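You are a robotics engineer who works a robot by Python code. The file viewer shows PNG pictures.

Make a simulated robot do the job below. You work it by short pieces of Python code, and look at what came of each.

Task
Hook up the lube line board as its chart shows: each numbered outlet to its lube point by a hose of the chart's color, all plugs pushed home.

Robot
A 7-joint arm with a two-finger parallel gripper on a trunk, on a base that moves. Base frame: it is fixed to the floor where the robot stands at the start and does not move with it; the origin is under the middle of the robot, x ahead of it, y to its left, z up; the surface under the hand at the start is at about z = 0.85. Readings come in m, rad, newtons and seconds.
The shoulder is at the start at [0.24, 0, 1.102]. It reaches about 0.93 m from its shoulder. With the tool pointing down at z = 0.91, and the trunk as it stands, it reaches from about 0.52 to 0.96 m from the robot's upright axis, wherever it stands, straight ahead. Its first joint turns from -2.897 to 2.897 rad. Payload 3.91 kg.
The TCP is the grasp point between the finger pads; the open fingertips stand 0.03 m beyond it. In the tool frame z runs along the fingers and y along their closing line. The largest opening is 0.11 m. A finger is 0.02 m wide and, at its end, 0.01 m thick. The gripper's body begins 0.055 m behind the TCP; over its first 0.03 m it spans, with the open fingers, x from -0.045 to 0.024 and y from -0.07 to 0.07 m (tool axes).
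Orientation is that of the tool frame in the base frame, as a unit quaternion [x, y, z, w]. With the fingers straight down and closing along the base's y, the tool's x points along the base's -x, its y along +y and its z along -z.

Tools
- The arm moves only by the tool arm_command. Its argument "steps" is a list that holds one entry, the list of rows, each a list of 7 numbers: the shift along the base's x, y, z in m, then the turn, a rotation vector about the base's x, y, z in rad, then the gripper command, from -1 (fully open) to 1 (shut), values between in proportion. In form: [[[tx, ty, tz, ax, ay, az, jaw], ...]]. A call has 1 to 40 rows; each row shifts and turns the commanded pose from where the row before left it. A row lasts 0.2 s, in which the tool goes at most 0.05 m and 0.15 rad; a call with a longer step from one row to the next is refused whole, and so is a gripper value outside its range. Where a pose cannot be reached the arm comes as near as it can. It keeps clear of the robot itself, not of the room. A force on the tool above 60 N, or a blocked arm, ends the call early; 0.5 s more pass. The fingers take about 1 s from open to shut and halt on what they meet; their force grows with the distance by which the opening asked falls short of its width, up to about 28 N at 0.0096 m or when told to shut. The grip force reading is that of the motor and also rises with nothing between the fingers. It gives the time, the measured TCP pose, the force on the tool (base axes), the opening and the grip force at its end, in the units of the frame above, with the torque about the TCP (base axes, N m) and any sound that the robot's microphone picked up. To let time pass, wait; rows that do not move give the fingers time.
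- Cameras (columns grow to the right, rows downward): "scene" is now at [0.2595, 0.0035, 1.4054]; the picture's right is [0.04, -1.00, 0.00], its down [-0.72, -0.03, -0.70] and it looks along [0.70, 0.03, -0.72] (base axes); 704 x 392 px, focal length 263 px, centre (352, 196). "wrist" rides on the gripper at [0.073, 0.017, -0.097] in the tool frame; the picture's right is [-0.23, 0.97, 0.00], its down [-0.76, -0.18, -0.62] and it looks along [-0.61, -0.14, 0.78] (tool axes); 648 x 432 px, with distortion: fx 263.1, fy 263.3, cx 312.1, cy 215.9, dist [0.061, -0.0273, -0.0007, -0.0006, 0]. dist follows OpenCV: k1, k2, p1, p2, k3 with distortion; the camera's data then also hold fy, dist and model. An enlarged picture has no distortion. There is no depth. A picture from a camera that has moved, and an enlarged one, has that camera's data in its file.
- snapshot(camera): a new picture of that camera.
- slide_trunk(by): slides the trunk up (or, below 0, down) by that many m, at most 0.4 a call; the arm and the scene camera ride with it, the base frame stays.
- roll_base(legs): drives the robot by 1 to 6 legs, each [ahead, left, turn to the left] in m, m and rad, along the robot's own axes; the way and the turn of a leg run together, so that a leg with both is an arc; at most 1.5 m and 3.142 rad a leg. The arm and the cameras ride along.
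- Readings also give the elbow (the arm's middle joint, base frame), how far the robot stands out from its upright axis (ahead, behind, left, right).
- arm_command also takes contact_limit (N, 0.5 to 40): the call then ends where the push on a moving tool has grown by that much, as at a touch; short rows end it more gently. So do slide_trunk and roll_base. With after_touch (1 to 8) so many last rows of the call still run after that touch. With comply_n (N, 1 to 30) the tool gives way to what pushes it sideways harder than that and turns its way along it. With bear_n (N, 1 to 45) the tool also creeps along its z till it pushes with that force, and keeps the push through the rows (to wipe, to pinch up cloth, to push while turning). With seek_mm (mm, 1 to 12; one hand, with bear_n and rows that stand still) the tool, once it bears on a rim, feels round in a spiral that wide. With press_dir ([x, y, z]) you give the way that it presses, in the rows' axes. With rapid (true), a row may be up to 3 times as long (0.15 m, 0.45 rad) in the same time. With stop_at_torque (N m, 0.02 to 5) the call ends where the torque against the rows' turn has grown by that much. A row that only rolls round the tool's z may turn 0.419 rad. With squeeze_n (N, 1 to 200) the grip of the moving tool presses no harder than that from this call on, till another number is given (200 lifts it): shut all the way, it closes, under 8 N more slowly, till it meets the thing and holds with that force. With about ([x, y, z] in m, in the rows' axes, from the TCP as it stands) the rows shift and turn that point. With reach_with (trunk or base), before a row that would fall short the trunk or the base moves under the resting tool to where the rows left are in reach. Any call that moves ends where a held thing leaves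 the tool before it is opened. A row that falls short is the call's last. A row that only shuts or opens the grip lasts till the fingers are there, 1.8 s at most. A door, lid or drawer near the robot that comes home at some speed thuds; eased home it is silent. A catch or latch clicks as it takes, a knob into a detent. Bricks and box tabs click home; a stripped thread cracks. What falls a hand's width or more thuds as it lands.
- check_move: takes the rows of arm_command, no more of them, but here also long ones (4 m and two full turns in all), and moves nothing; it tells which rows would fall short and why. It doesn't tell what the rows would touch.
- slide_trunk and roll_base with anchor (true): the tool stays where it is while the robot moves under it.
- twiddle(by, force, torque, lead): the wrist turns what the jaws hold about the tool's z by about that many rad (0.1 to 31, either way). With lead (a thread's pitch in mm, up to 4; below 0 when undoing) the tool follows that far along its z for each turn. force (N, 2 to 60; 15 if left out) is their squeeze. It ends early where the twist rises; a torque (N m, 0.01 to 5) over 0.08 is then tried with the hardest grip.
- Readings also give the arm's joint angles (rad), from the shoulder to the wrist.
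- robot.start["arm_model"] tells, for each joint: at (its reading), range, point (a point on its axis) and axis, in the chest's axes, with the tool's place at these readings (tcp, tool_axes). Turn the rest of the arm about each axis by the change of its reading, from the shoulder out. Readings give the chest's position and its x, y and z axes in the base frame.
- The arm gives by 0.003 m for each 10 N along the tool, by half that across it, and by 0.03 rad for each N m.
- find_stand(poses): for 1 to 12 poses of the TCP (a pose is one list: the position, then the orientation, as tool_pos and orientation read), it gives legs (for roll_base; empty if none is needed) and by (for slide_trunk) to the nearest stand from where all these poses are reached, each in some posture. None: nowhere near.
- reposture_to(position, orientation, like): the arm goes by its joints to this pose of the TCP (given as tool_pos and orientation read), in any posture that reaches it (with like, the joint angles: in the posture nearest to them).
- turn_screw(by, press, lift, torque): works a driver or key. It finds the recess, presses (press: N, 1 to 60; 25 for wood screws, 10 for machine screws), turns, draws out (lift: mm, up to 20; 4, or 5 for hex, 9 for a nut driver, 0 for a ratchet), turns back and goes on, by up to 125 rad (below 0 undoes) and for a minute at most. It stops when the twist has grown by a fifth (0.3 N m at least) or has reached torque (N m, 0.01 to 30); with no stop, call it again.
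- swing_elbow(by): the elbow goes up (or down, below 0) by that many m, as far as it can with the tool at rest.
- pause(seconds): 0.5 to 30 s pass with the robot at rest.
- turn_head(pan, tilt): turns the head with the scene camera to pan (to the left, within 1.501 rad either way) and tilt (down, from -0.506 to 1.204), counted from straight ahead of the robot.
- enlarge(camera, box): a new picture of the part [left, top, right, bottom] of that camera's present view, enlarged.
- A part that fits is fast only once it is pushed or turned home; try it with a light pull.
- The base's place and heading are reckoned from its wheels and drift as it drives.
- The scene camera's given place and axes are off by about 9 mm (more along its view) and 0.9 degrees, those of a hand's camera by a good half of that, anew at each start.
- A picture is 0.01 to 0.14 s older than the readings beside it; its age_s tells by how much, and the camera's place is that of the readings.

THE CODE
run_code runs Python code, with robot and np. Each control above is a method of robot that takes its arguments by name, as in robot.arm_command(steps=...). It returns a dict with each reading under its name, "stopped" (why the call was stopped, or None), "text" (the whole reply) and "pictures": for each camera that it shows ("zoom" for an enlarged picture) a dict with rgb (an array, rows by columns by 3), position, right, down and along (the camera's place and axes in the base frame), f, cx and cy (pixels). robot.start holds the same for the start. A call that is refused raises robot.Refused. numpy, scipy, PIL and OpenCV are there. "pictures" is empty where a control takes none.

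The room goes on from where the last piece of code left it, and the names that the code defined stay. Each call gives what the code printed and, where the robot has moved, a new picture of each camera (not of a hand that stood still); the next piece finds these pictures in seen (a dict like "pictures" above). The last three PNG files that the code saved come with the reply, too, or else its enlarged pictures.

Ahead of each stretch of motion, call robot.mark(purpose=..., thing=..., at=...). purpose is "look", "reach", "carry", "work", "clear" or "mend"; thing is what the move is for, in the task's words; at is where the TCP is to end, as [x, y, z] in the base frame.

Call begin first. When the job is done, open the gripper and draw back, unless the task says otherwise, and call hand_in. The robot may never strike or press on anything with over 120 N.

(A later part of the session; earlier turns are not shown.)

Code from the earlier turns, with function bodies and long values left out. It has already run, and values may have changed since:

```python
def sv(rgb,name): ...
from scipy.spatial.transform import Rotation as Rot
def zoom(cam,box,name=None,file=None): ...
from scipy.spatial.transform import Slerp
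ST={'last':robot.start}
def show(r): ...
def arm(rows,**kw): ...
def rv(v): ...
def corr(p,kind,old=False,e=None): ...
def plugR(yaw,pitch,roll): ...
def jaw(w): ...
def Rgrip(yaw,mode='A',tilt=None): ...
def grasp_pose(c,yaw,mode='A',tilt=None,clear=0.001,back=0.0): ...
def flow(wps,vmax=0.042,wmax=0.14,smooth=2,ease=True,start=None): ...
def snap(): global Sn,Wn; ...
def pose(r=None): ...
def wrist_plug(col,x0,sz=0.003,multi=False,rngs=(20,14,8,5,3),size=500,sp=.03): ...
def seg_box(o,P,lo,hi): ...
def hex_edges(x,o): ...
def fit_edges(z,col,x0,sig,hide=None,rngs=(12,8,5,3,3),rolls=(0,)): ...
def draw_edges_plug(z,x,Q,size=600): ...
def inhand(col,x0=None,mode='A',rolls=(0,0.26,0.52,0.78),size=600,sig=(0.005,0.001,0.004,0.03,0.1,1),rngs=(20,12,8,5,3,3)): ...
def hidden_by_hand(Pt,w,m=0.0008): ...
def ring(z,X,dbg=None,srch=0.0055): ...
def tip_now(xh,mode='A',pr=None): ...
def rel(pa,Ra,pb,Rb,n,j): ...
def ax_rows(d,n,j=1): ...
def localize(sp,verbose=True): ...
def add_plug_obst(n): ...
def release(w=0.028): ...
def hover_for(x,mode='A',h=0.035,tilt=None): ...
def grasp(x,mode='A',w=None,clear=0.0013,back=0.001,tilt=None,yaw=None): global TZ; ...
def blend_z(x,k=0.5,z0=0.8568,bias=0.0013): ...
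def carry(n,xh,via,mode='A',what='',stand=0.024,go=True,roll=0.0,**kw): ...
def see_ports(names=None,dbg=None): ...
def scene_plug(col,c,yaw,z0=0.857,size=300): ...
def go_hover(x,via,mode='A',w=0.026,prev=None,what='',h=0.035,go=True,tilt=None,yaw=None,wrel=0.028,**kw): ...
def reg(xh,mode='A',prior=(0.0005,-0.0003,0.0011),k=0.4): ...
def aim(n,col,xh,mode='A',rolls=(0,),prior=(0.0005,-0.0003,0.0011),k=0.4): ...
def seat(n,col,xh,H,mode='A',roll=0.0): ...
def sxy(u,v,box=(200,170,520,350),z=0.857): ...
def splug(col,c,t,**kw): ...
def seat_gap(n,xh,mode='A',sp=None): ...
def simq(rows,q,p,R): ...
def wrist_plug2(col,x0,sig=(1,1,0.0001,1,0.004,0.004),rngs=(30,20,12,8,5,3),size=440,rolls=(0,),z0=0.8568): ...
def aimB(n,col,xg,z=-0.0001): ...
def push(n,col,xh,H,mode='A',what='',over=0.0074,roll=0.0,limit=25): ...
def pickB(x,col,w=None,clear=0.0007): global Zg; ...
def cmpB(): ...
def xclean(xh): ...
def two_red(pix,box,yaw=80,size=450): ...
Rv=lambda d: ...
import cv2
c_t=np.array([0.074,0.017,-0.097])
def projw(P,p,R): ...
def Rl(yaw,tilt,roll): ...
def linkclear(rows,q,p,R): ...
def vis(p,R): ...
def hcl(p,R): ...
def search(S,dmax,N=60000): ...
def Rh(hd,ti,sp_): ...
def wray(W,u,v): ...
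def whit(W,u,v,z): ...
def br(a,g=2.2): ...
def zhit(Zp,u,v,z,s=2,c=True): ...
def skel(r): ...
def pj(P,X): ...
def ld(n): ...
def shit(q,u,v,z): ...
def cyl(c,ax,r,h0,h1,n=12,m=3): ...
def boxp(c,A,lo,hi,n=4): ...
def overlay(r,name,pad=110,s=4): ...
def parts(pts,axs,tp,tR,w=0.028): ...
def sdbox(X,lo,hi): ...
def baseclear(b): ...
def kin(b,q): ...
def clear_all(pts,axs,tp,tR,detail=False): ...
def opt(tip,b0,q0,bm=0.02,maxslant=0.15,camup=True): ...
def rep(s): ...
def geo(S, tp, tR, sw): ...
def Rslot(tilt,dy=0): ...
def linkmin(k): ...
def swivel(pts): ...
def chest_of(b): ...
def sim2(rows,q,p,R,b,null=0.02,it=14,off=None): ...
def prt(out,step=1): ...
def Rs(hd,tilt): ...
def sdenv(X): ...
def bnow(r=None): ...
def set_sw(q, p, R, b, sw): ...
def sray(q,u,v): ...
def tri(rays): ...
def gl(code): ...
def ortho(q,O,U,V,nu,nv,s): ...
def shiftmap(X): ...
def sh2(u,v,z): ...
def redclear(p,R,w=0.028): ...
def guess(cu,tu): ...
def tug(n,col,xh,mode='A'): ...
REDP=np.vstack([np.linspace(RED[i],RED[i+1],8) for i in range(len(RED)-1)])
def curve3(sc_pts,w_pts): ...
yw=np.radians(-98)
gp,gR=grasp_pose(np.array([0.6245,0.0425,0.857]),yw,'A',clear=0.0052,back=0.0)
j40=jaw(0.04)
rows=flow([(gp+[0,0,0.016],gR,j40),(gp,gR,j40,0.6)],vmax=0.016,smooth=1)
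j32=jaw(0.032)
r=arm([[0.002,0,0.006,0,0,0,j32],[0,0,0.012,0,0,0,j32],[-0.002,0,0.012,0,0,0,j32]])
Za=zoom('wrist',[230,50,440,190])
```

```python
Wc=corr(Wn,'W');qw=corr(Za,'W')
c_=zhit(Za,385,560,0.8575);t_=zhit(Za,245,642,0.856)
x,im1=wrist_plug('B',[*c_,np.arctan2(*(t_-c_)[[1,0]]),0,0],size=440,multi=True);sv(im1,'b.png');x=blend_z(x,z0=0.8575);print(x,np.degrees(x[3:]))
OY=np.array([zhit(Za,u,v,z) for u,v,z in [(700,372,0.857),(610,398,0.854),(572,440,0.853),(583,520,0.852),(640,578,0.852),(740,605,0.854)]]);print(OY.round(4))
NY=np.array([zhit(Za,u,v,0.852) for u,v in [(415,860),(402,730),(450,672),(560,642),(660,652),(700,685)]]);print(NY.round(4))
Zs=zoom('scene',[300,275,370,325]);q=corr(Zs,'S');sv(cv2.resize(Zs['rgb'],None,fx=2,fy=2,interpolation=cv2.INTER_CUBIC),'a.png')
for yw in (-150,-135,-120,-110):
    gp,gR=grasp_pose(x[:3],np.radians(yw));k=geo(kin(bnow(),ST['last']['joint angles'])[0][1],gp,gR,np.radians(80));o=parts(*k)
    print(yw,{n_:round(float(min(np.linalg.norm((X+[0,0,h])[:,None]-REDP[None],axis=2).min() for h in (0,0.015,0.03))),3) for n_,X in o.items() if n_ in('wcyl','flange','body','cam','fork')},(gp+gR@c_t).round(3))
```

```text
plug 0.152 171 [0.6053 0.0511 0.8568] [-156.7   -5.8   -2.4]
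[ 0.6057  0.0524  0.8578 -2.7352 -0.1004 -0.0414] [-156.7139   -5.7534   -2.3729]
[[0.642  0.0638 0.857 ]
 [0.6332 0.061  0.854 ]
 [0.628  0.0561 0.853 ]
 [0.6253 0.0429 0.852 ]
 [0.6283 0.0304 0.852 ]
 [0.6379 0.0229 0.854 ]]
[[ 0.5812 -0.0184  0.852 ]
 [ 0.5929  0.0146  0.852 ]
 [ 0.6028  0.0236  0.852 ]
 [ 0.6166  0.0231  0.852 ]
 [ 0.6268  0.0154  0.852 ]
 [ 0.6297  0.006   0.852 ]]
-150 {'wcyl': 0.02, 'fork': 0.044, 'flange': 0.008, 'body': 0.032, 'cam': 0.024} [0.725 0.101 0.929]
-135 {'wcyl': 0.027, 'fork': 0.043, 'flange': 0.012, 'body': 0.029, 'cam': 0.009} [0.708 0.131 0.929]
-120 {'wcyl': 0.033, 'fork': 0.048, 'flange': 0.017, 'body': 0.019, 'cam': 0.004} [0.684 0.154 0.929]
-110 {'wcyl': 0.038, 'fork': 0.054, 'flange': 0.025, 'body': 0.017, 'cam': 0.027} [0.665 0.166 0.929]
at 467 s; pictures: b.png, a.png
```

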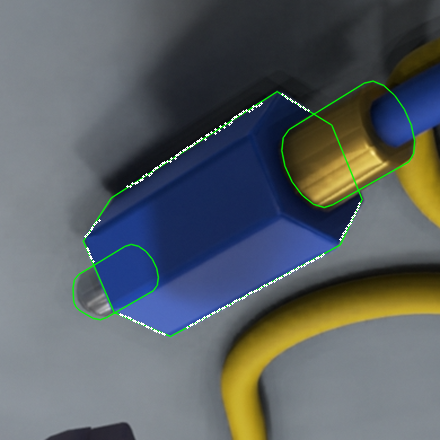

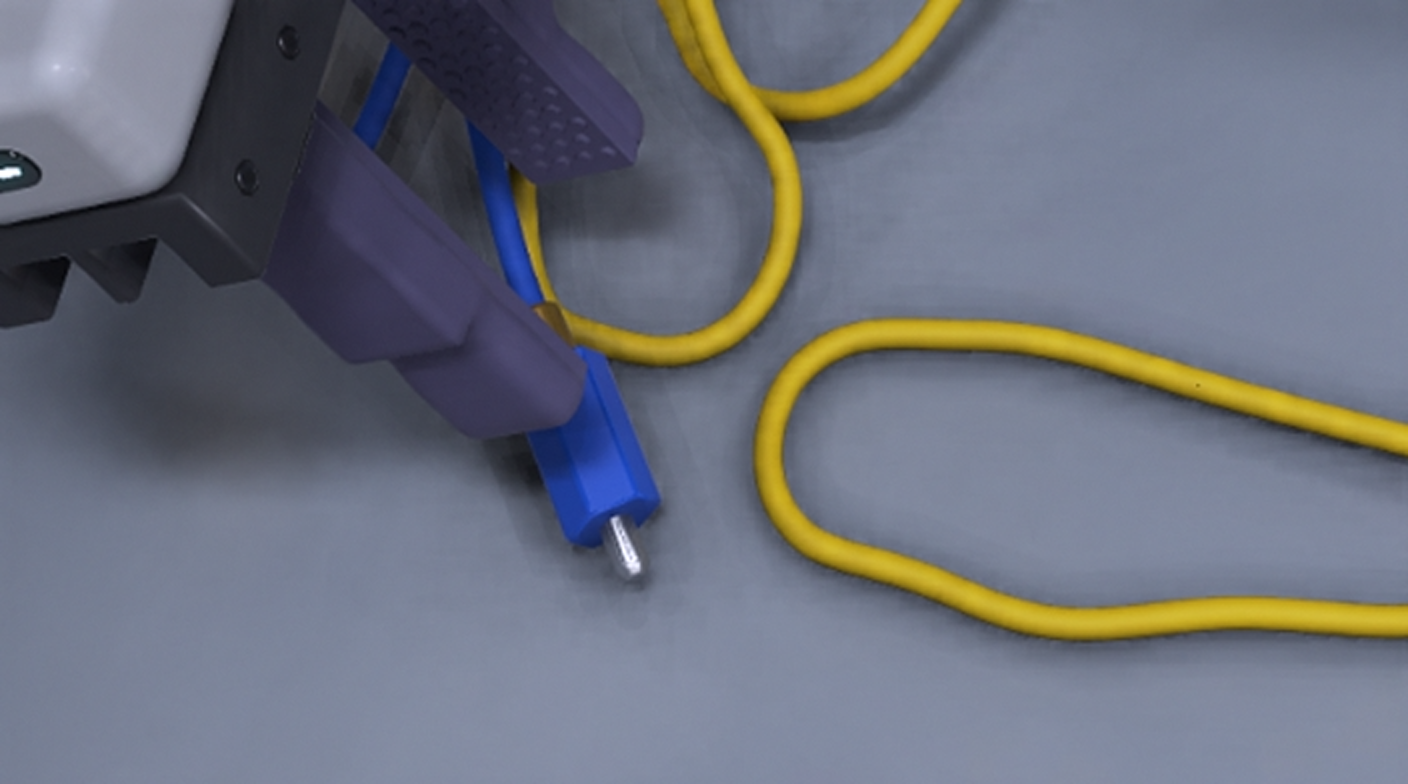

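```python
def dens(P_,n=8): return np.vstack([np.linspace(P_[i],P_[i+1],n) for i in range(len(P_)-1)])
def sh2(u,v,z): return shit(q,u/2,v/2,z)
print('scene: plug front',sh2(612,517,0.8565).round(4),'tip',sh2(633,575,0.8555).round(4),'old',[sh2(*a_).round(4).tolist() for a_ in [(570,330,0.853),(665,350,0.852),(745,320,0.852)]],'new',[sh2(*a_).round(4).tolist() for a_ in [(770,450,0.852),(795,375,0.852),(800,530,0.852)]])
ax_=plugR(*x[3:6])[:,0];print('wrist: plug front',x[:3]+0.013*ax_)
OBS={'plug':(np.linspace(x[:3]-0.012*ax_,x[:3]+0.012*ax_,12),0.0074),'ferr':(np.linspace(x[:3]-0.023*ax_,x[:3]-0.013*ax_,5),0.004),'pin':(np.linspace(x[:3]+0.013*ax_,x[:3]+0.022*ax_,5),0.002),
     'strand':(np.linspace(x[:3]-0.023*ax_,x[:3]-0.06*ax_+[0,0,0.003],10),0.002),'old':(dens(OY),0.002),'new':(dens(NY),0.002)}
def fgap(p,R,w):
    o={}
    for n_,(P_,rad) in OBS.items():
        d=[]
        for h in (0,0.004,0.008,0.012):
            X=(P_-p-[0,0,h])@R;X[:,1]=np.abs(X[:,1]);d.append(np.minimum(sdbox(X,[-0.01,w/2,0.005],[0.01,w/2+0.01,0.03]),sdbox(X,[-0.012,w/2,-0.05],[0.012,w/2+0.016,0.005])).min())
        o[n_]=round(float(min(d)-rad),4)
    return o
for yw in (-108,-116,-124,-132):
  for fw in (0.003,0.006,0.009,0.012):
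    best=None;hh=np.array([np.cos(np.radians(yw)),np.sin(np.radians(yw)),0]);mm=np.array([-hh[1],hh[0],0])
    for lat in np.arange(-0.008,0.0121,0.001):
      for w in (0.028,0.032,0.036):
        gp,gR=grasp_pose(x[:3]+fw*hh+lat*mm,np.radians(yw),clear=0.0013);g=fgap(gp,gR,w);s_=min(g.values())
        if best is None or s_>best[0]: best=(s_,round(lat,3),w,g)
    print(yw,fw,best)
```

```text
scene: plug front [0.5956 0.0486 0.8565] tip [0.5868 0.0448 0.8555] old [[0.629, 0.058, 0.853], [0.6262, 0.0424, 0.852], [0.6315, 0.0296, 0.852]] new [[0.6092, 0.0246, 0.852], [0.622, 0.0211, 0.852], [0.596, 0.0193, 0.852]]
wrist: plug front [0.5938 0.0473 0.8565]
-108 0.003 (-0.0017, np.float64(0.003), 0.036, {'plug': -0.001, 'ferr': 0.0014, 'pin': 0.0029, 'strand': 0.0034, 'old': -0.0017, 'new': 0.0139})
-108 0.006 (-0.0019, np.float64(0.003), 0.036, {'plug': -0.0013, 'ferr': 0.0034, 'pin': 0.0015, 'strand': 0.0054, 'old': -0.0019, 'new': 0.0116})
-108 0.009 (-0.0024, np.float64(-0.005), 0.036, {'plug': -0.0022, 'ferr': 0.001, 'pin': 0.0054, 'strand': 0.007, 'old': -0.0024, 'new': 0.0095})
-108 0.012 (-0.0014, np.float64(-0.007), 0.036, {'plug': -0.0014, 'ferr': 0.0025, 'pin': 0.0067, 'strand': 0.0096, 'old': -0.0014, 'new': 0.008})
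-116 0.003 (-0.0008, np.float64(0.004), 0.036, {'plug': -0.0006, 'ferr': 0.0051, 'pin': 0.0039, 'strand': 0.0071, 'old': -0.0008, 'new': 0.0116})
-116 0.006 (-0.0013, np.float64(0.004), 0.036, {'plug': -0.0011, 'ferr': 0.0069, 'pin': 0.0027, 'strand': 0.0089, 'old': -0.0013, 'new': 0.0096})
-116 0.009 (-0.002, np.float64(-0.007), 0.036, {'plug': -0.002, 'ferr': 0.0015, 'pin': 0.0096, 'strand': 0.0089, 'old': -0.0012, 'new': 0.0081})
-116 0.012 (-0.0002, np.float64(-0.007), 0.036, {'plug': -0.0002, 'ferr': 0.0039, 'pin': 0.0091, 'strand': 0.0115, 'old': 0.0004, 'new': 0.0066})
-124 0.003 (-0.0007, np.float64(0.005), 0.036, {'plug': -0.0001, 'ferr': 0.0089, 'pin': 0.0049, 'strand': 0.0109, 'old': -0.0007, 'new': 0.0094})
-124 0.006 (-0.0016, np.float64(0.006), 0.036, {'plug': -0.0016, 'ferr': 0.0113, 'pin': 0.0031, 'strand': 0.0133, 'old': -0.0016, 'new': 0.0078})
-124 0.009 (-0.0002, np.float64(-0.006), 0.036, {'plug': 0.0002, 'ferr': 0.0037, 'pin': 0.0113, 'strand': 0.0106, 'old': -0.0002, 'new': 0.007})
-124 0.012 (0.0018, np.float64(-0.006), 0.036, {'plug': 0.0018, 'ferr': 0.0058, 'pin': 0.0108, 'strand': 0.0125, 'old': 0.0018, 'new': 0.0055})
-132 0.003 (-0.0012, np.float64(0.008), 0.036, {'plug': -0.0012, 'ferr': 0.0115, 'pin': 0.0042, 'strand': 0.0166, 'old': -0.0011, 'new': 0.0071})
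-132 0.006 (-0.0002, np.float64(-0.006), 0.036, {'plug': 0.0003, 'ferr': 0.0037, 'pin': 0.0147, 'strand': 0.0096, 'old': -0.0002, 'new': 0.0075})
-132 0.009 (0.0016, np.float64(-0.006), 0.036, {'plug': 0.0016, 'ferr': 0.0053, 'pin': 0.014, 'strand': 0.0119, 'old': 0.0019, 'new': 0.0062})
-132 0.012 (0.0037, np.float64(-0.005), 0.036, {'plug': 0.0037, 'ferr': 0.0079, 'pin': 0.0126, 'strand': 0.0138, 'old': 0.0037, 'new': 0.0044})
at 467 s; pictures: none, as the robot has not moved
```

```python
yw=np.radians(-121);hh=np.array([np.cos(yw),np.sin(yw),0]);mm=np.array([-hh[1],hh[0],0]);j34=jaw(0.034)
gp,gR=grasp_pose(x[:3]+0.013*hh-0.0055*mm,yw,clear=0.0013);print(fgap(gp,gR,0.034))
p0,R0=pose();Rm=Slerp([0,1],Rot.from_matrix(np.array([R0,gR])))
rows=flow([((p0+gp)/2*[1,1,0]+[0,0,gp[2]+0.02],Rm(0.3).as_matrix(),j34),(gp+[0,0,0.016],gR,j34),(gp,gR,j34,0.6)],vmax=0.016,smooth=1)
robot.mark(purpose='reach',thing='blue hose plug for LEFT CYLINDER TOP',at=list(map(float,gp)))
r=arm(rows,contact_limit=3);show(r);snap()
Za=zoom('wrist',[230,110,410,230]);sv(cv2.resize(br(Za['rgb'],1.5),None,fx=2,fy=2,interpolation=cv2.INTER_CUBIC),'a.png')
sv(cv2.resize(zoom('scene',[290,260,380,325])['rgb'],None,fx=2,fy=2,interpolation=cv2.INTER_CUBIC),'b.png')
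```

```text
{'plug': 0.0015, 'ferr': 0.0058, 'pin': 0.0082, 'strand': 0.0127, 'old': 0.002, 'new': 0.0055}
{'stopped': None, 'time': 469.7, 'tool_pos': [0.6008, 0.0566, 0.8806], 'orientation': [0.841, 0.476, -0.225, 0.127], 'contact_force': [0.5, 1.1, 1.4], 'moment': [0.01, 0.0, 0.0], 'width': 0.0343, 'grip_force': 0.0, 'joint angles': [0.592, 1.709, -1.936, 1.981, -1.415, 1.679, 0.325], 'elbow': [0.5559, -0.175, 1.1938]}
{"joints allow a turn about the tool's z of": [2.793, -3.316]}
cam in tool [ 0.0751  0.0192 -0.0968] fk [0.6027 0.0564 0.8808] read [0.6008, 0.0566, 0.8806]
at 470 s; pictures: scene, wrist, a.png, b.png
```

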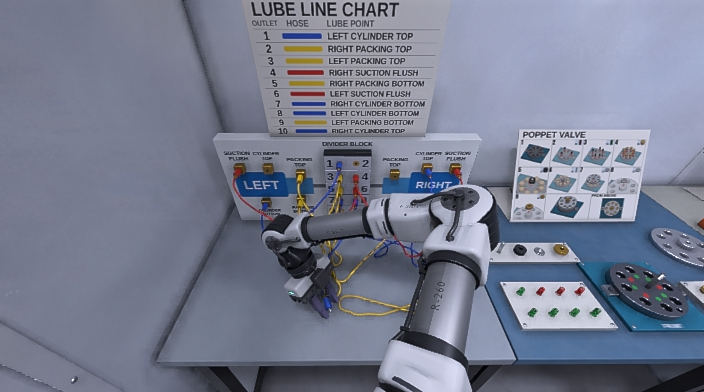

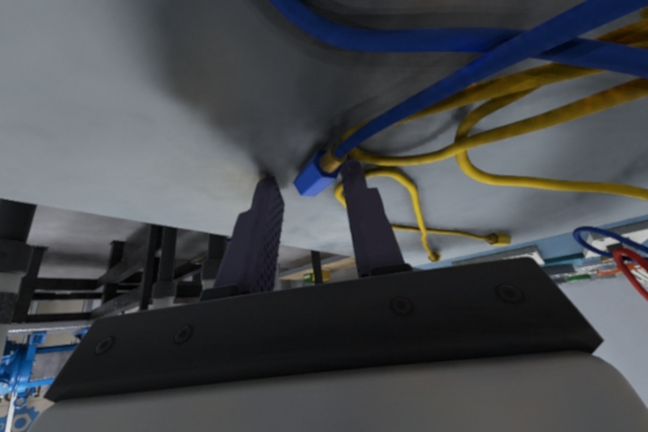

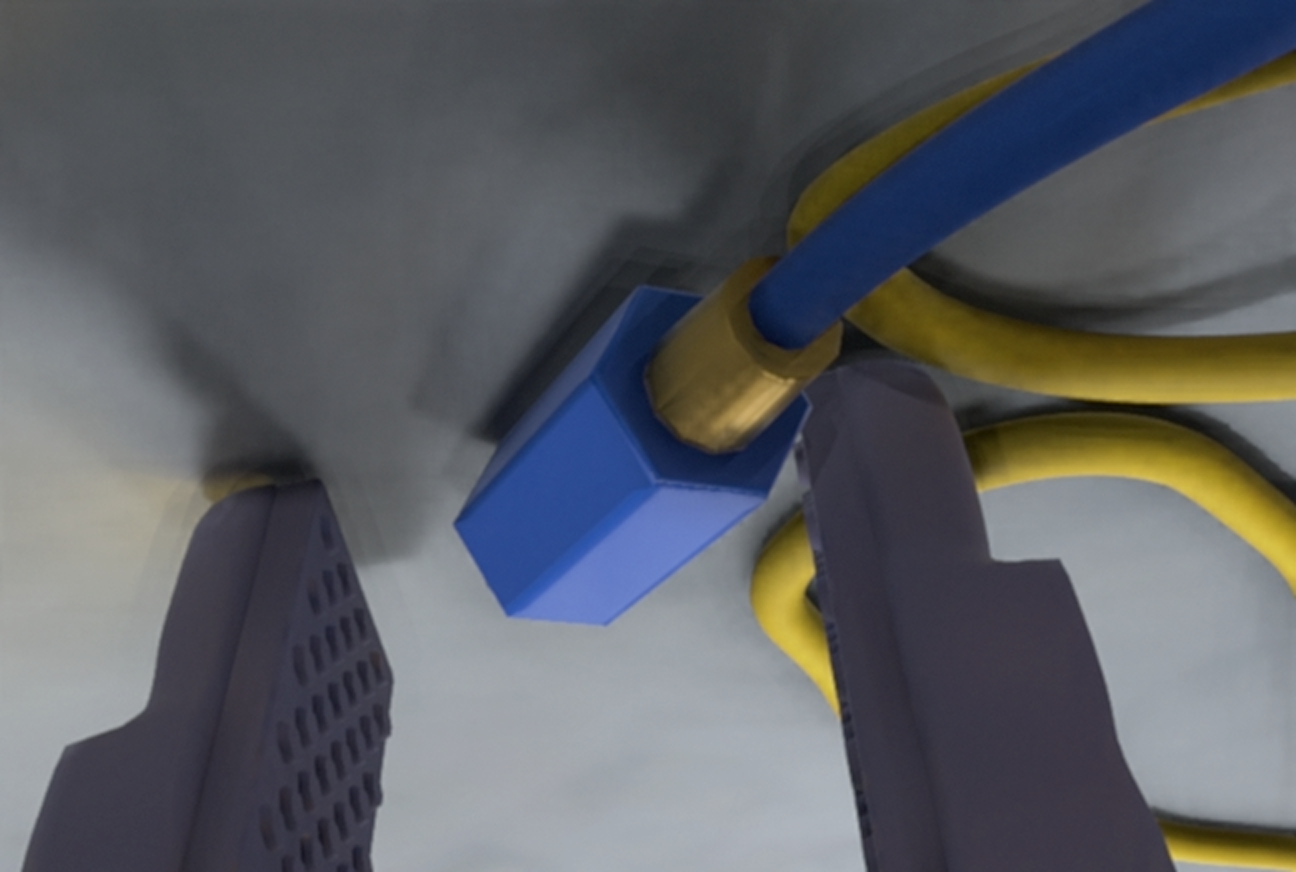

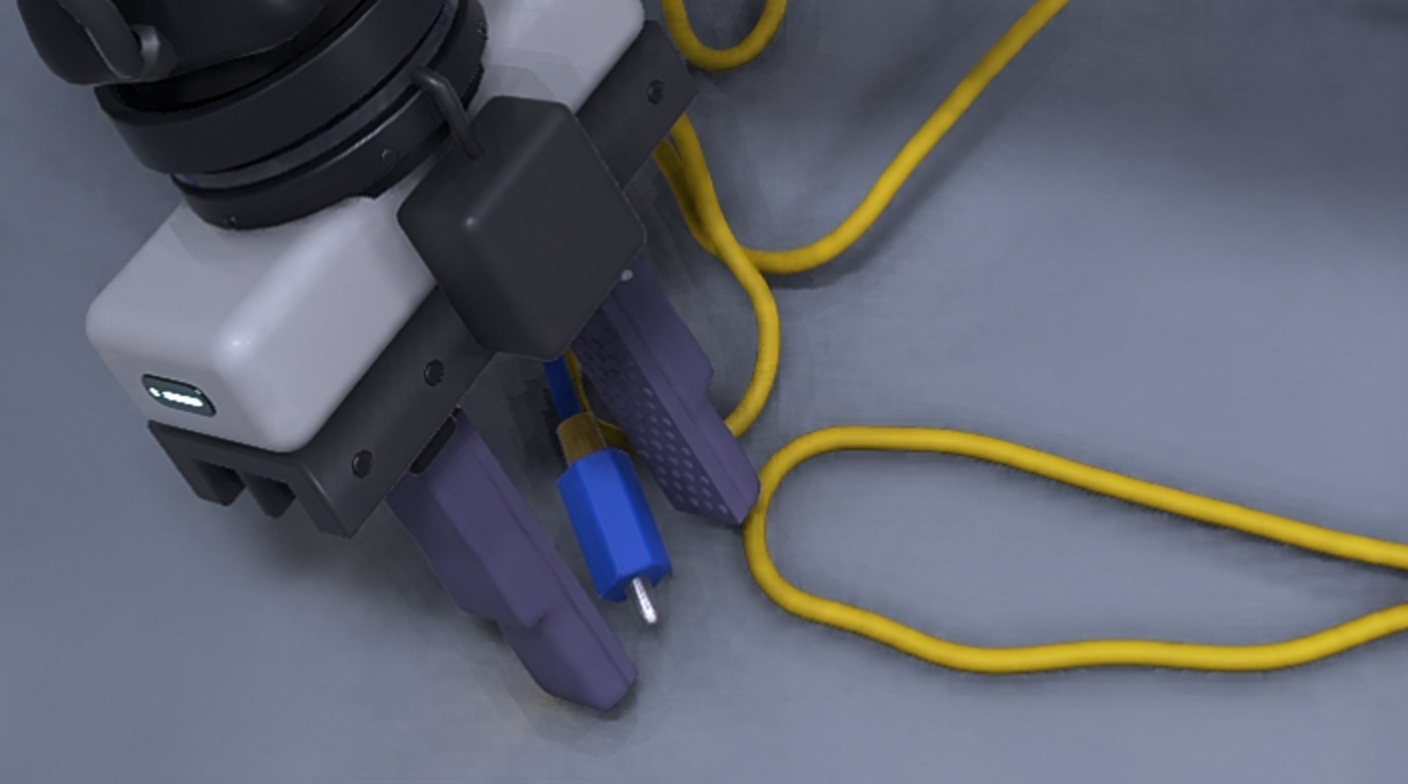

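```python
j21=jaw(0.021);d1=-0.004*mm-0.002*hh;d2=-0.002*mm-0.005*hh
r=arm([[0,0,0.0004,0,0,0,j21]]);print(r['width'],r['contact_force'])
r=arm([[*d1,0,0,0,j21],[*d2,0,0,0,j21],[*d2,0,0,0,j21]],contact_limit=3);show(r);snap()
Za=zoom('wrist',[230,110,410,230]);sv(cv2.resize(br(Za['rgb'],1.5),None,fx=2,fy=2,interpolation=cv2.INTER_CUBIC),'a.png')
sv(cv2.resize(zoom('scene',[290,260,380,325])['rgb'],None,fx=2,fy=2,interpolation=cv2.INTER_CUBIC),'b.png')
```

```text
0.0195 [-0.1, 0.4, 0.2]
{'stopped': None, 'time': 471.9, 'tool_pos': [0.6011, 0.0722, 0.8805], 'orientation': [0.841, 0.476, -0.225, 0.127], 'contact_force': [-0.4, -0.5, 0.1], 'moment': [0.0, 0.02, -0.03], 'width': 0.0214, 'grip_force': 0.2, 'joint angles': [0.555, 1.702, -1.929, 1.965, -1.403, 1.682, 0.346], 'elbow': [0.5617, -0.163, 1.1927]}
{"joints allow a turn about the tool's z of": [2.793, -3.316]}
cam in tool [ 0.0731  0.0168 -0.0968] fk [0.6022 0.0718 0.8814] read [0.6011, 0.0722, 0.8805]
at 472 s; pictures: scene, wrist, a.png, b.png
```

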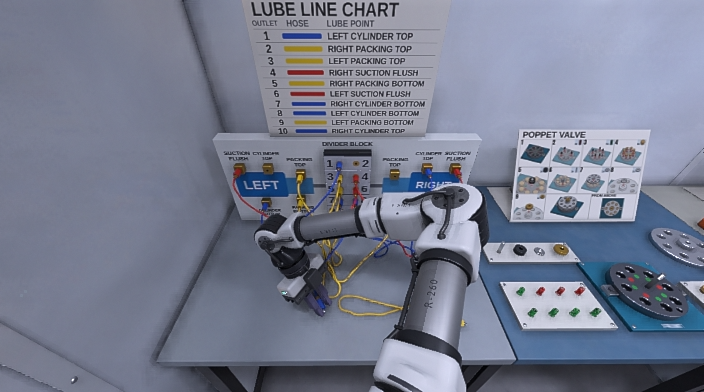

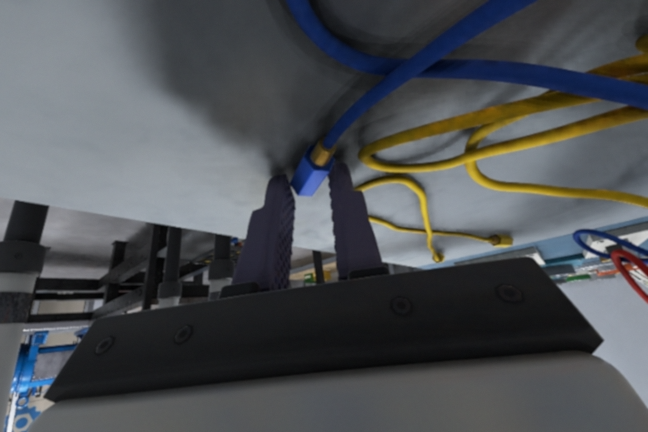

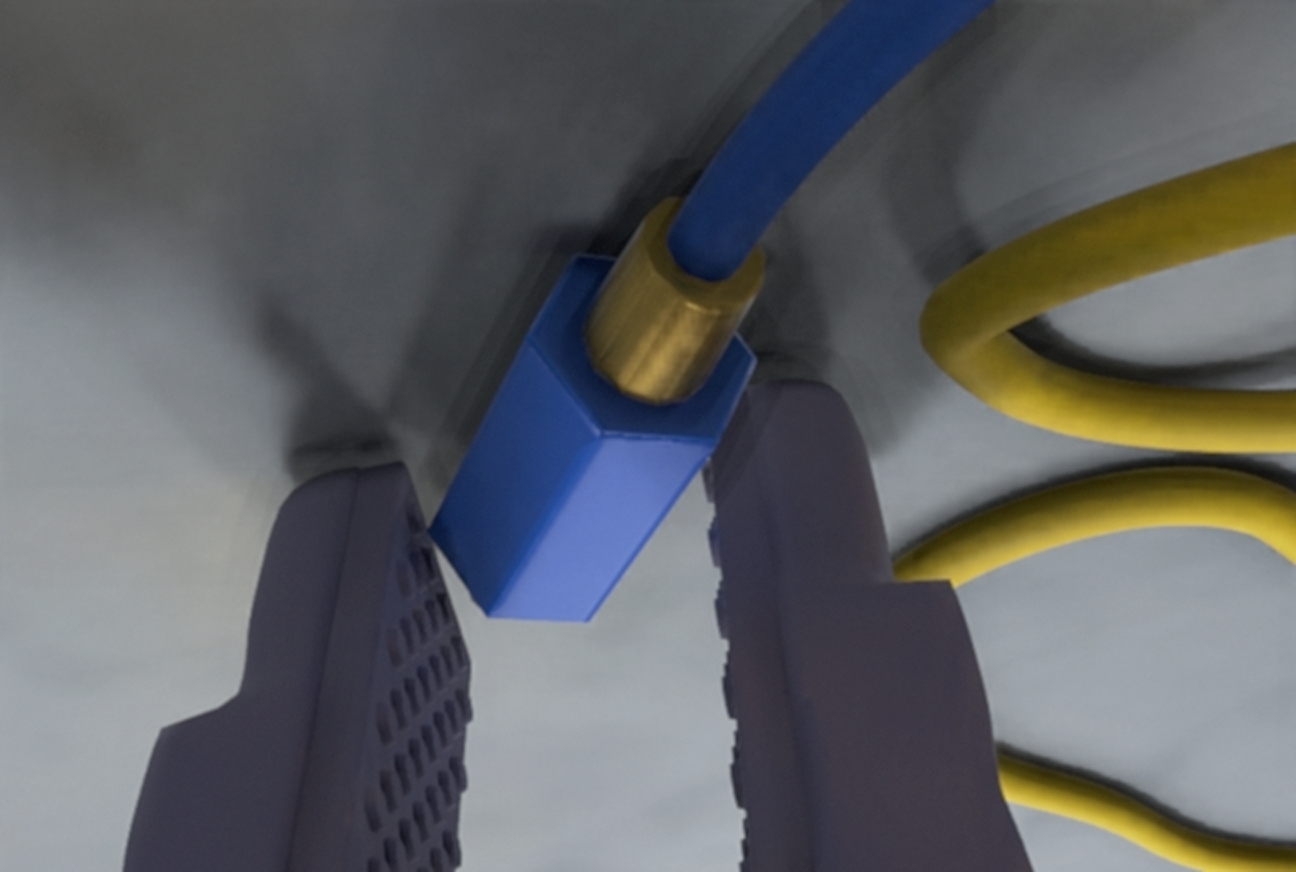

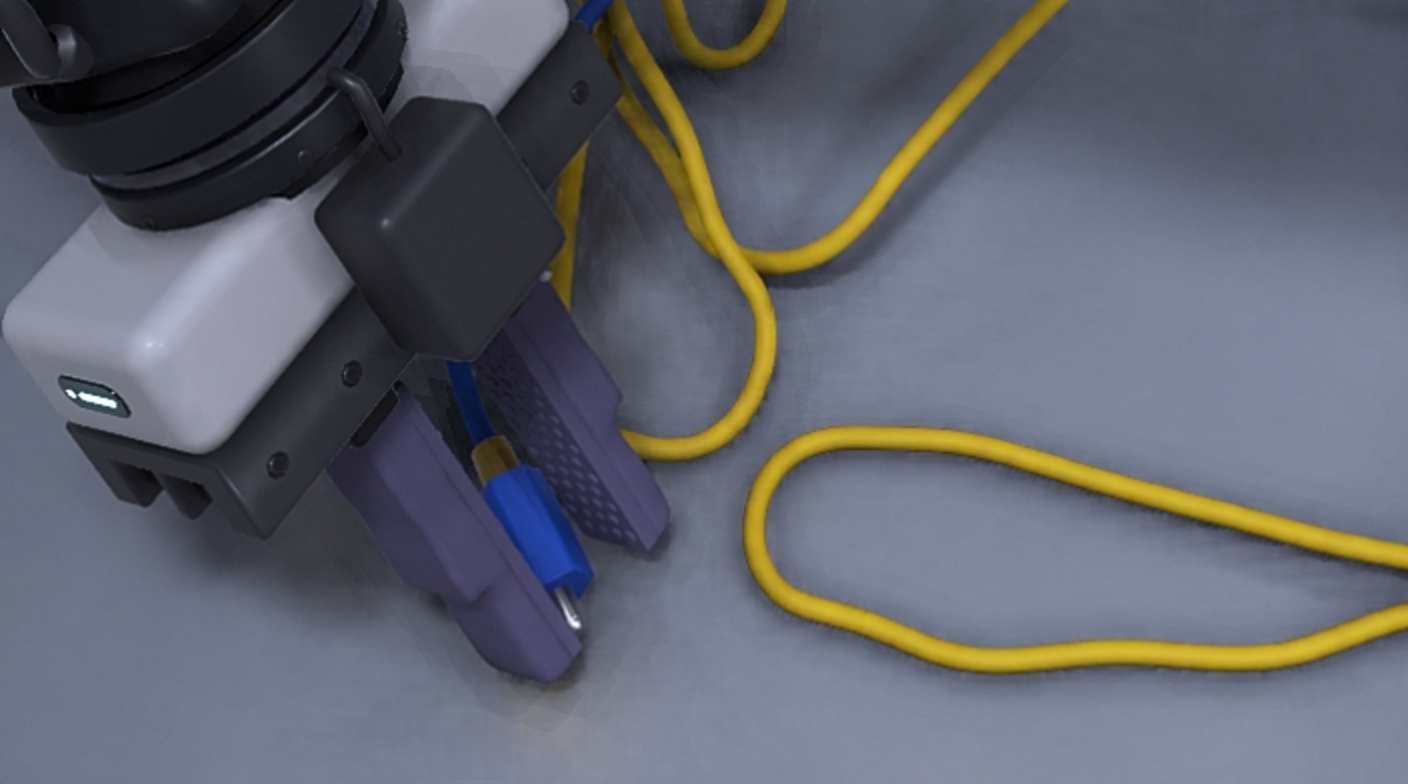

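```python
Wc=corr(Wn,'W');c_=zhit(Za,590,450,0.857)
x,im1=wrist_plug('B',[*c_,np.radians(-146),0,0],size=440);x=blend_z(x);p,R=pose();tc=p+0.03*R[:,2]
print('offset along, across',(x[:3]-tc)@hh,(x[:3]-tc)@mm,'tip z',tc[2])
s_=float(np.clip((x[:3]-tc)@hh,-0.013,0))-0.001
r=arm([[0,0,0,0,0,0,j32]]);d2=s_*hh/2
r=arm([[*d2,0,0,0,j32],[*d2,0,0,0,j32]]);show(r);snap()
x,im2=wrist_plug('B',x,size=440);x=blend_z(x);p,R=pose();tc=p+0.03*R[:,2]
print('offset along, across',(x[:3]-tc)@hh,(x[:3]-tc)@mm,'tip z',tc[2]);sv(np.hstack([im1,im2]),'b.png')
Za=zoom('wrist',[230,110,410,230]);sv(cv2.resize(br(Za['rgb'],1.5),None,fx=2,fy=2,interpolation=cv2.INTER_CUBIC),'a.png')
```

```text
plug 0.071 213 [0.6024 0.0694 0.8559] [-150.5   -0.7   -0. ]
offset along, across -0.01480430400379922 0.0023212675492441663 tip z 0.8551123589589399
{'stopped': None, 'time': 473.5, 'tool_pos': [0.609, 0.0836, 0.8815], 'orientation': [0.841, 0.476, -0.225, 0.127], 'contact_force': [-0.9, -0.2, 0.0], 'moment': [-0.03, 0.02, -0.02], 'width': 0.0321, 'grip_force': 0.1, 'joint angles': [0.52, 1.695, -1.925, 1.925, -1.395, 1.689, 0.342], 'elbow': [0.5683, -0.152, 1.1916]}
{"joints allow a turn about the tool's z of": [2.793, -3.316]}
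cam in tool [ 0.073   0.0176 -0.0953] fk [0.6096 0.0835 0.8813] read [0.609, 0.0836, 0.8815]
plug 0.248 124 [0.5991 0.065  0.8548] [-158.5   -1.4    0.2]
offset along, across 0.002320283493574539 9.201089690124862e-05 tip z 0.8551192848260041
at 474 s; pictures: scene, wrist, b.png, a.png
```

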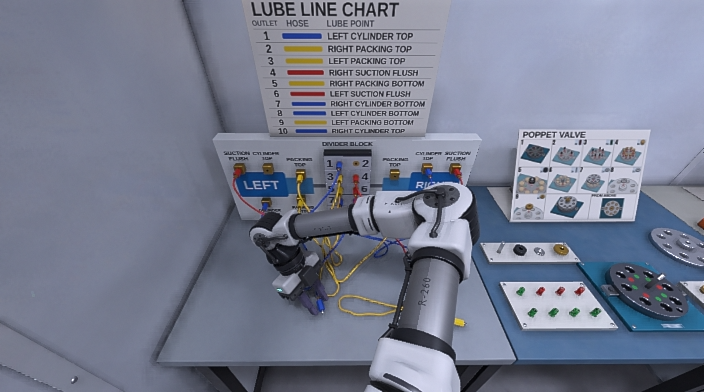

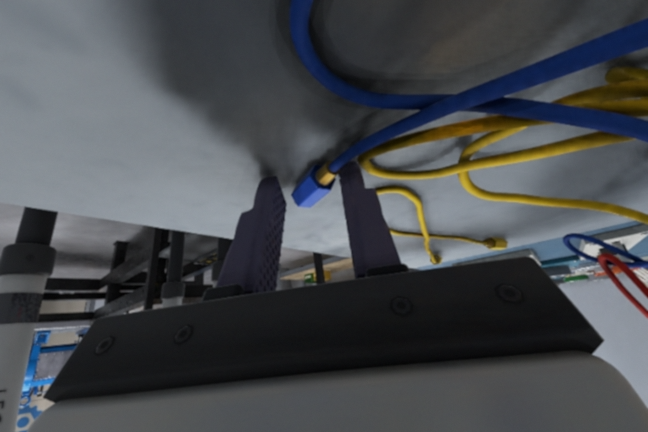

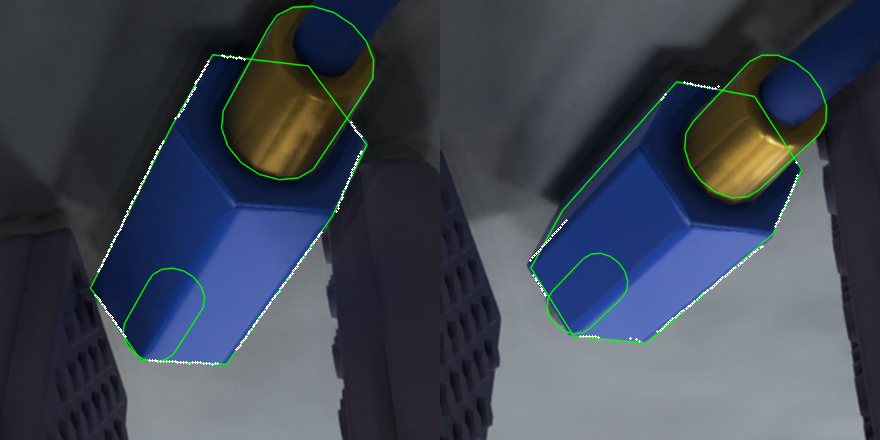

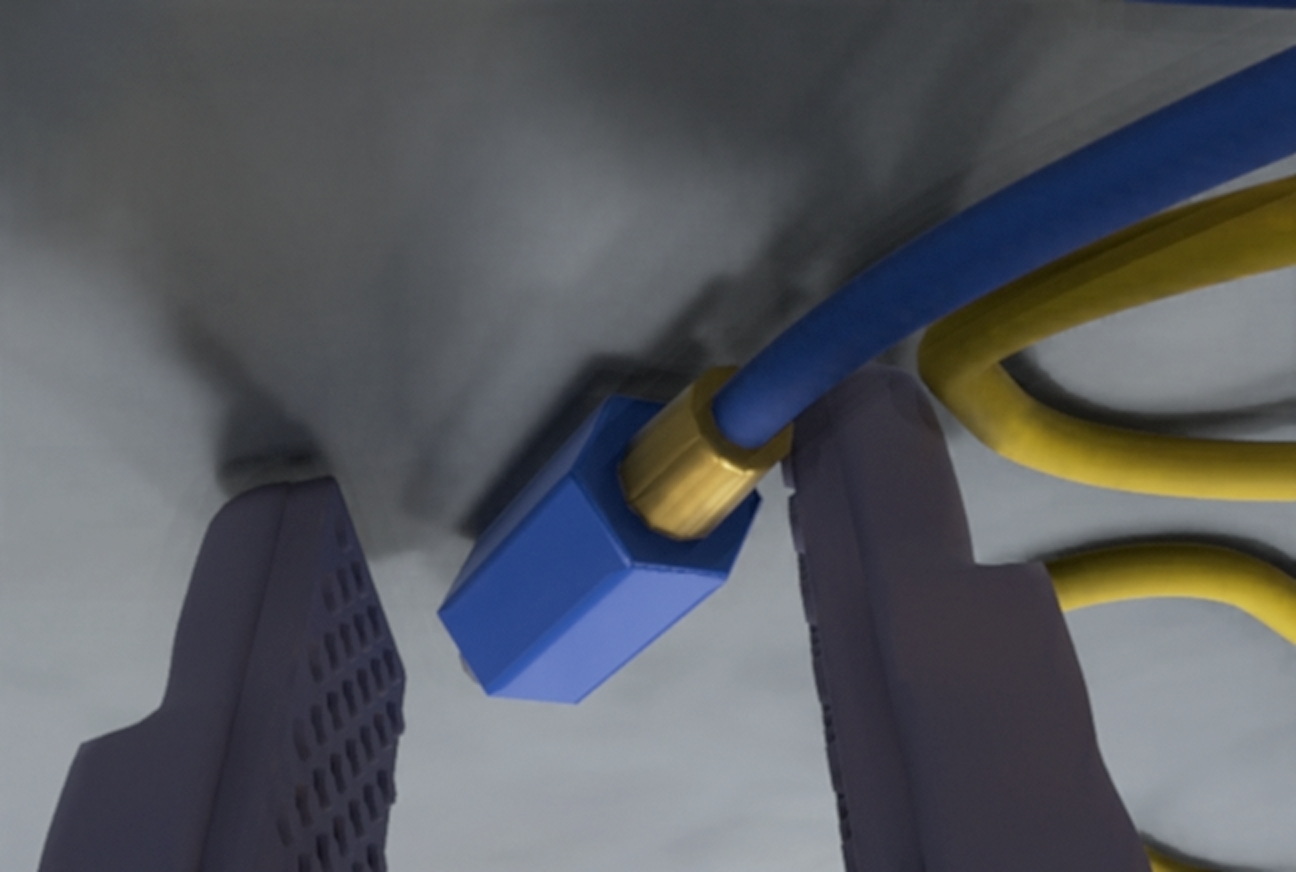

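```python
p,R=pose();tc=p+0.03*R[:,2];R2=rv([0,0,np.radians(-8)])@R;p2=tc-0.03*R2[:,2]+[0,0,0.0003]
r=arm(rel(p,R,p2,R2,2,j32));print(r['contact_force'])
r=arm([[0,0,0,0,0,0,1]]);print('width',r['width'],r['grip_force'],r['contact_force']);snap()
xh,im=inhand('B',size=440); sv(im,'b.png')
```

```text
[-0.1, 0.2, 0.5]
width 0.0131 27.9 [-1.8, 2.1, 6.5]
cam in tool [ 0.0743  0.0188 -0.0947] fk [0.6106 0.0829 0.8834] read [0.6096, 0.0835, 0.8852]
in hand 0.48 128 [3.51 0.11 1.47] [ -2.    4.  -27.9] tip [26.44 -0.69  3.07]
at 475 s; pictures: scene, wrist, b.png
```

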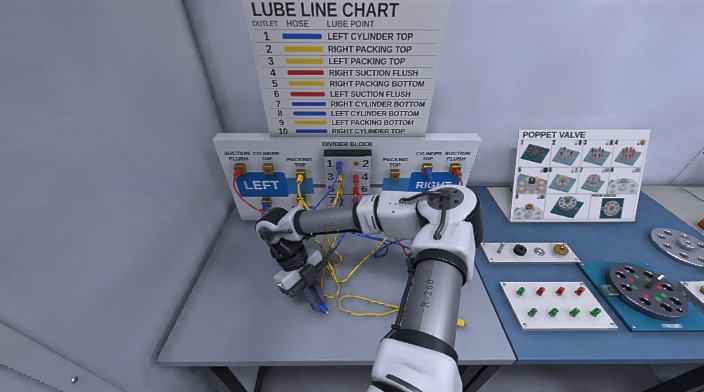

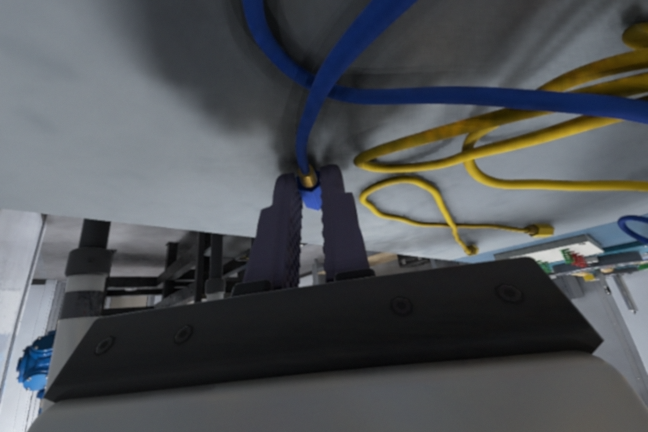

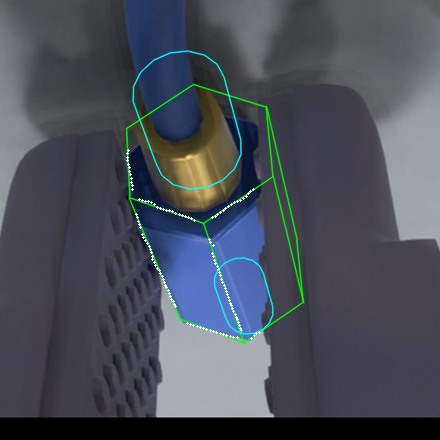

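```python
outs=[]
for x0 in ([0.007,0,0.001,0,0,-0.5],[0.009,0,0.0,0,-0.1,-0.5],[0.006,0,0.003,0,-0.15,-0.5]):
    xh_,im=inhand('B',x0,size=440,rolls=(0,),sig=(0.005,0.001,0.004,0.03,0.2,1),rngs=(12,8,5,3,3));outs.append((xh_,im))
sv(np.hstack([o_[1] for o_ in outs]),'a.png')
sv(cv2.resize(zoom('scene',[300,290,345,322])['rgb'],None,fx=2,fy=2,interpolation=cv2.INTER_CUBIC),'b.png')
```

```text
in hand 0.59 127 [10.05 -1.12 -0.85] [-2.3 -0.1 24.1] tip [33.03 -2.05 -0.87]
in hand 0.59 127 [ 9.7  -1.05 -0.68] [-2.3 -0.1 24.2] tip [32.68 -1.98 -0.72]
in hand 0.44 81 [ 5.49 -0.05  2.88] [-3.1 -8.6 24. ] tip [28.2  -1.27 -0.54]
at 475 s; pictures: a.png, b.png
```

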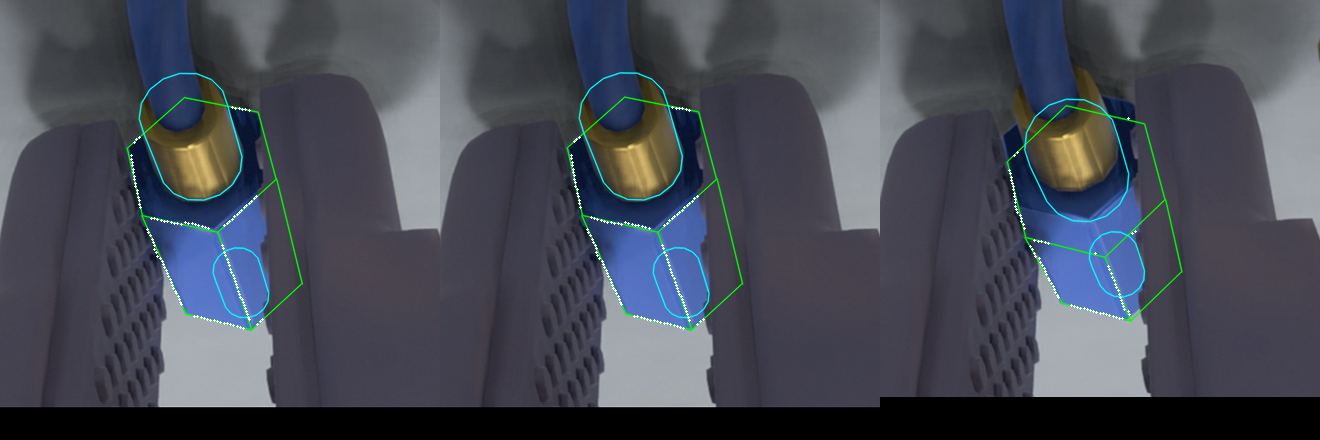

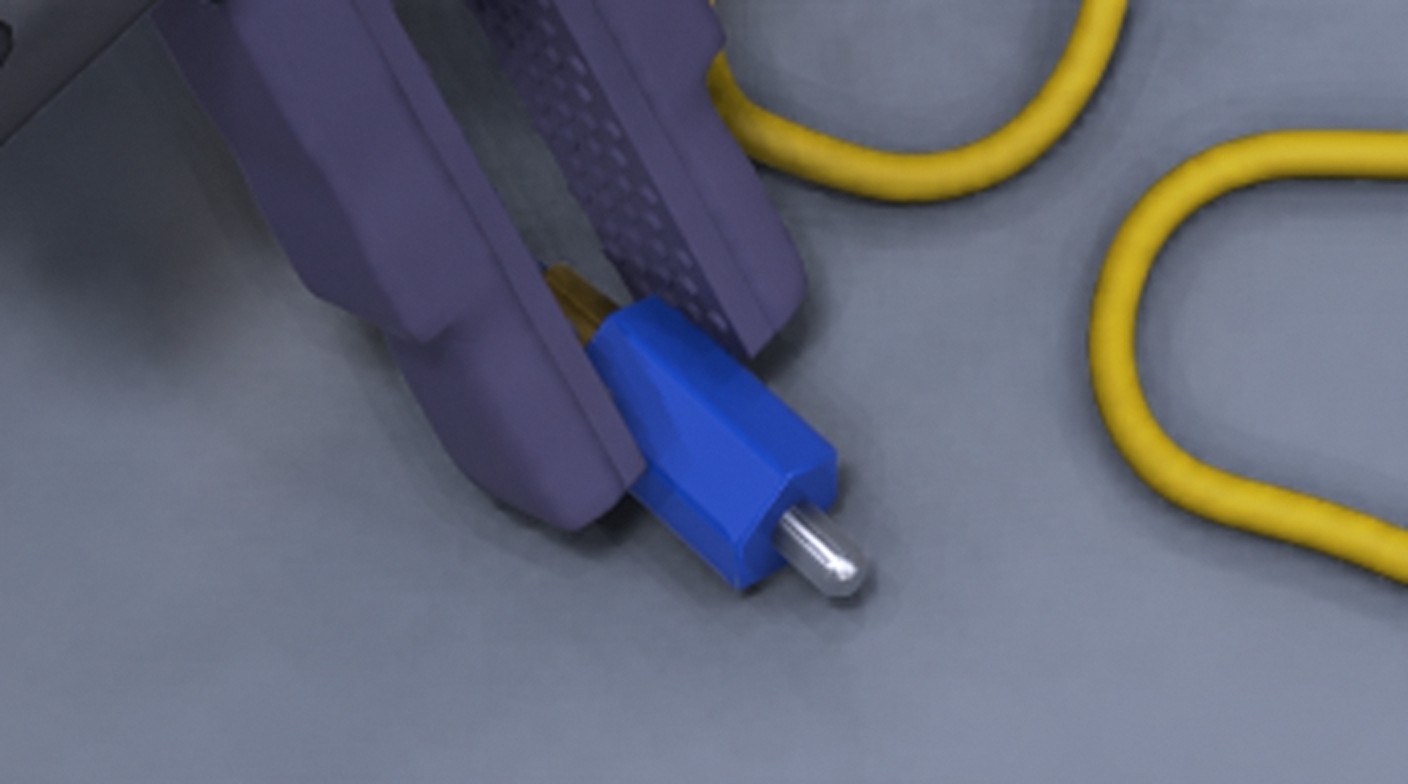

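```python
xh=reg(outs[1][0],k=0.3,prior=(0.008,-0.0006,0.0003));print(xh)
p0,R0=pose()
rows=flow([(p0+[-0.004,-0.004,0.008],R0,1,0.6),(p0+[-0.025,-0.012,0.02],Rgrip(np.radians(-112)),1),(np.array([0.575,0.07,0.97]),Rgrip(np.radians(-92)),1)],vmax=0.02,smooth=1)
robot.mark(purpose='carry',thing='blue hose plug to LEFT CYLINDER TOP',at=[0.852,0.231,1.09])
r=arm(rows,contact_limit=4);show(r);snap()
xh2,im=inhand('B',xh,size=440,rolls=(0,),rngs=(8,5,3,3));sv(im,'a.png');sv(zoom('scene',[200,170,520,350])['rgb'],'b.png')
```

```text
[ 0.0085 -0.0009 -0.     -0.0406 -0.0015  0.4227]
{'stopped': None, 'time': 479.9, 'tool_pos': [0.5735, 0.0714, 0.9684], 'orientation': [0.694, 0.672, -0.183, 0.182], 'contact_force': [-0.1, -0.5, -0.4], 'moment': [0.0, 0.02, 0.01], 'width': 0.0131, 'grip_force': 28.0, 'joint angles': [0.6, 1.861, -1.761, 2.227, -1.428, 1.768, 0.051], 'elbow': [0.5451, -0.1691, 1.2543]}
{"joints allow a turn about the tool's z of": [2.967, -2.967]}
cam in tool [ 0.0724  0.0168 -0.0949] fk [0.5738 0.0713 0.9683] read [0.5735, 0.0714, 0.9684]
in hand 0.59 126 [11.77 -1.38 -1.72] [-1.7  1.6 28.2] tip [34.75 -2.05 -1.1 ]
at 480 s; pictures: scene, wrist, a.png, b.png
```

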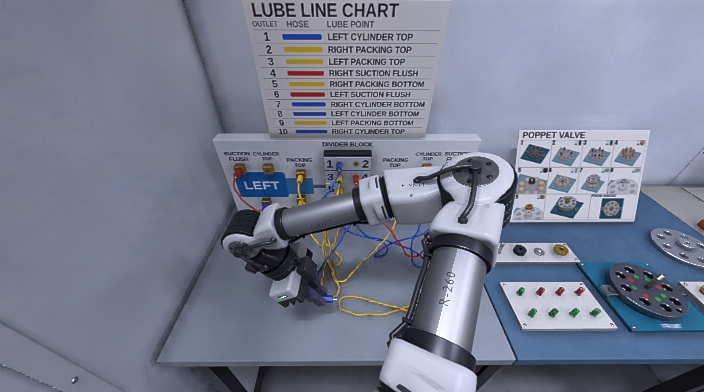

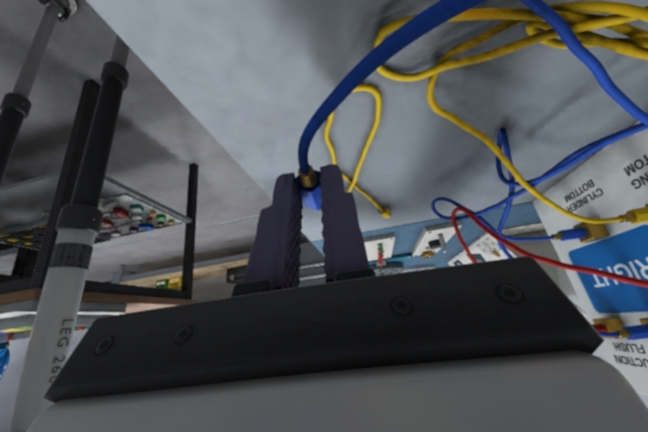

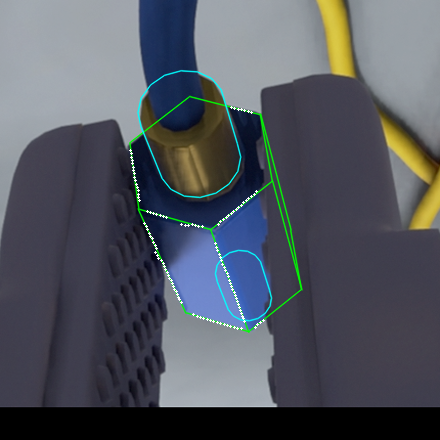

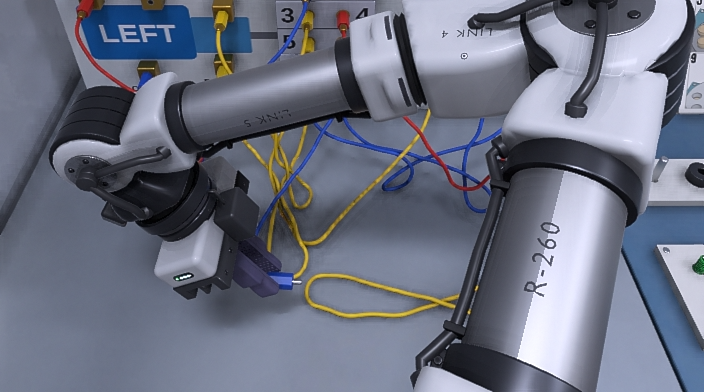

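```python
Zs=zoom('scene',[305,282,345,312]);q=corr(Zs,'S');im=cv2.resize(Zs['rgb'],None,fx=2,fy=2,interpolation=cv2.INTER_CUBIC)
p,R=pose();F=Rgrip(0,'A');Rr=R@F.T;tc=p+0.03*R[:,2]
def mk(X,col):
    for u,v in pj(q,X)[0]*2: cv2.drawMarker(im,(int(u),int(v)),col,0,14,1)
w_=ST['last']['width']/2
mk([tc+sx*0.01*R[:,0]+sy*w_*R[:,1] for sx in(1,-1) for sy in(1,-1)],(255,0,0))
xr=reg(xh2,k=0.0,prior=(0.008,-0.0006,0.0003));print(xr)
for xx_,col in [(xh2,(255,255,0)),(xr,(0,255,0))]:
    Rp=plugR(*xx_[3:6]);mk([tc+Rr@(xx_[:3]+Rp@[s_,0,0]) for s_ in (0.013,0.023)],col)
sv(im,'a.png')
```

```text
[ 0.0079 -0.0009  0.0003 -0.0295  0.0271  0.4923]
at 480 s; pictures: a.png
```

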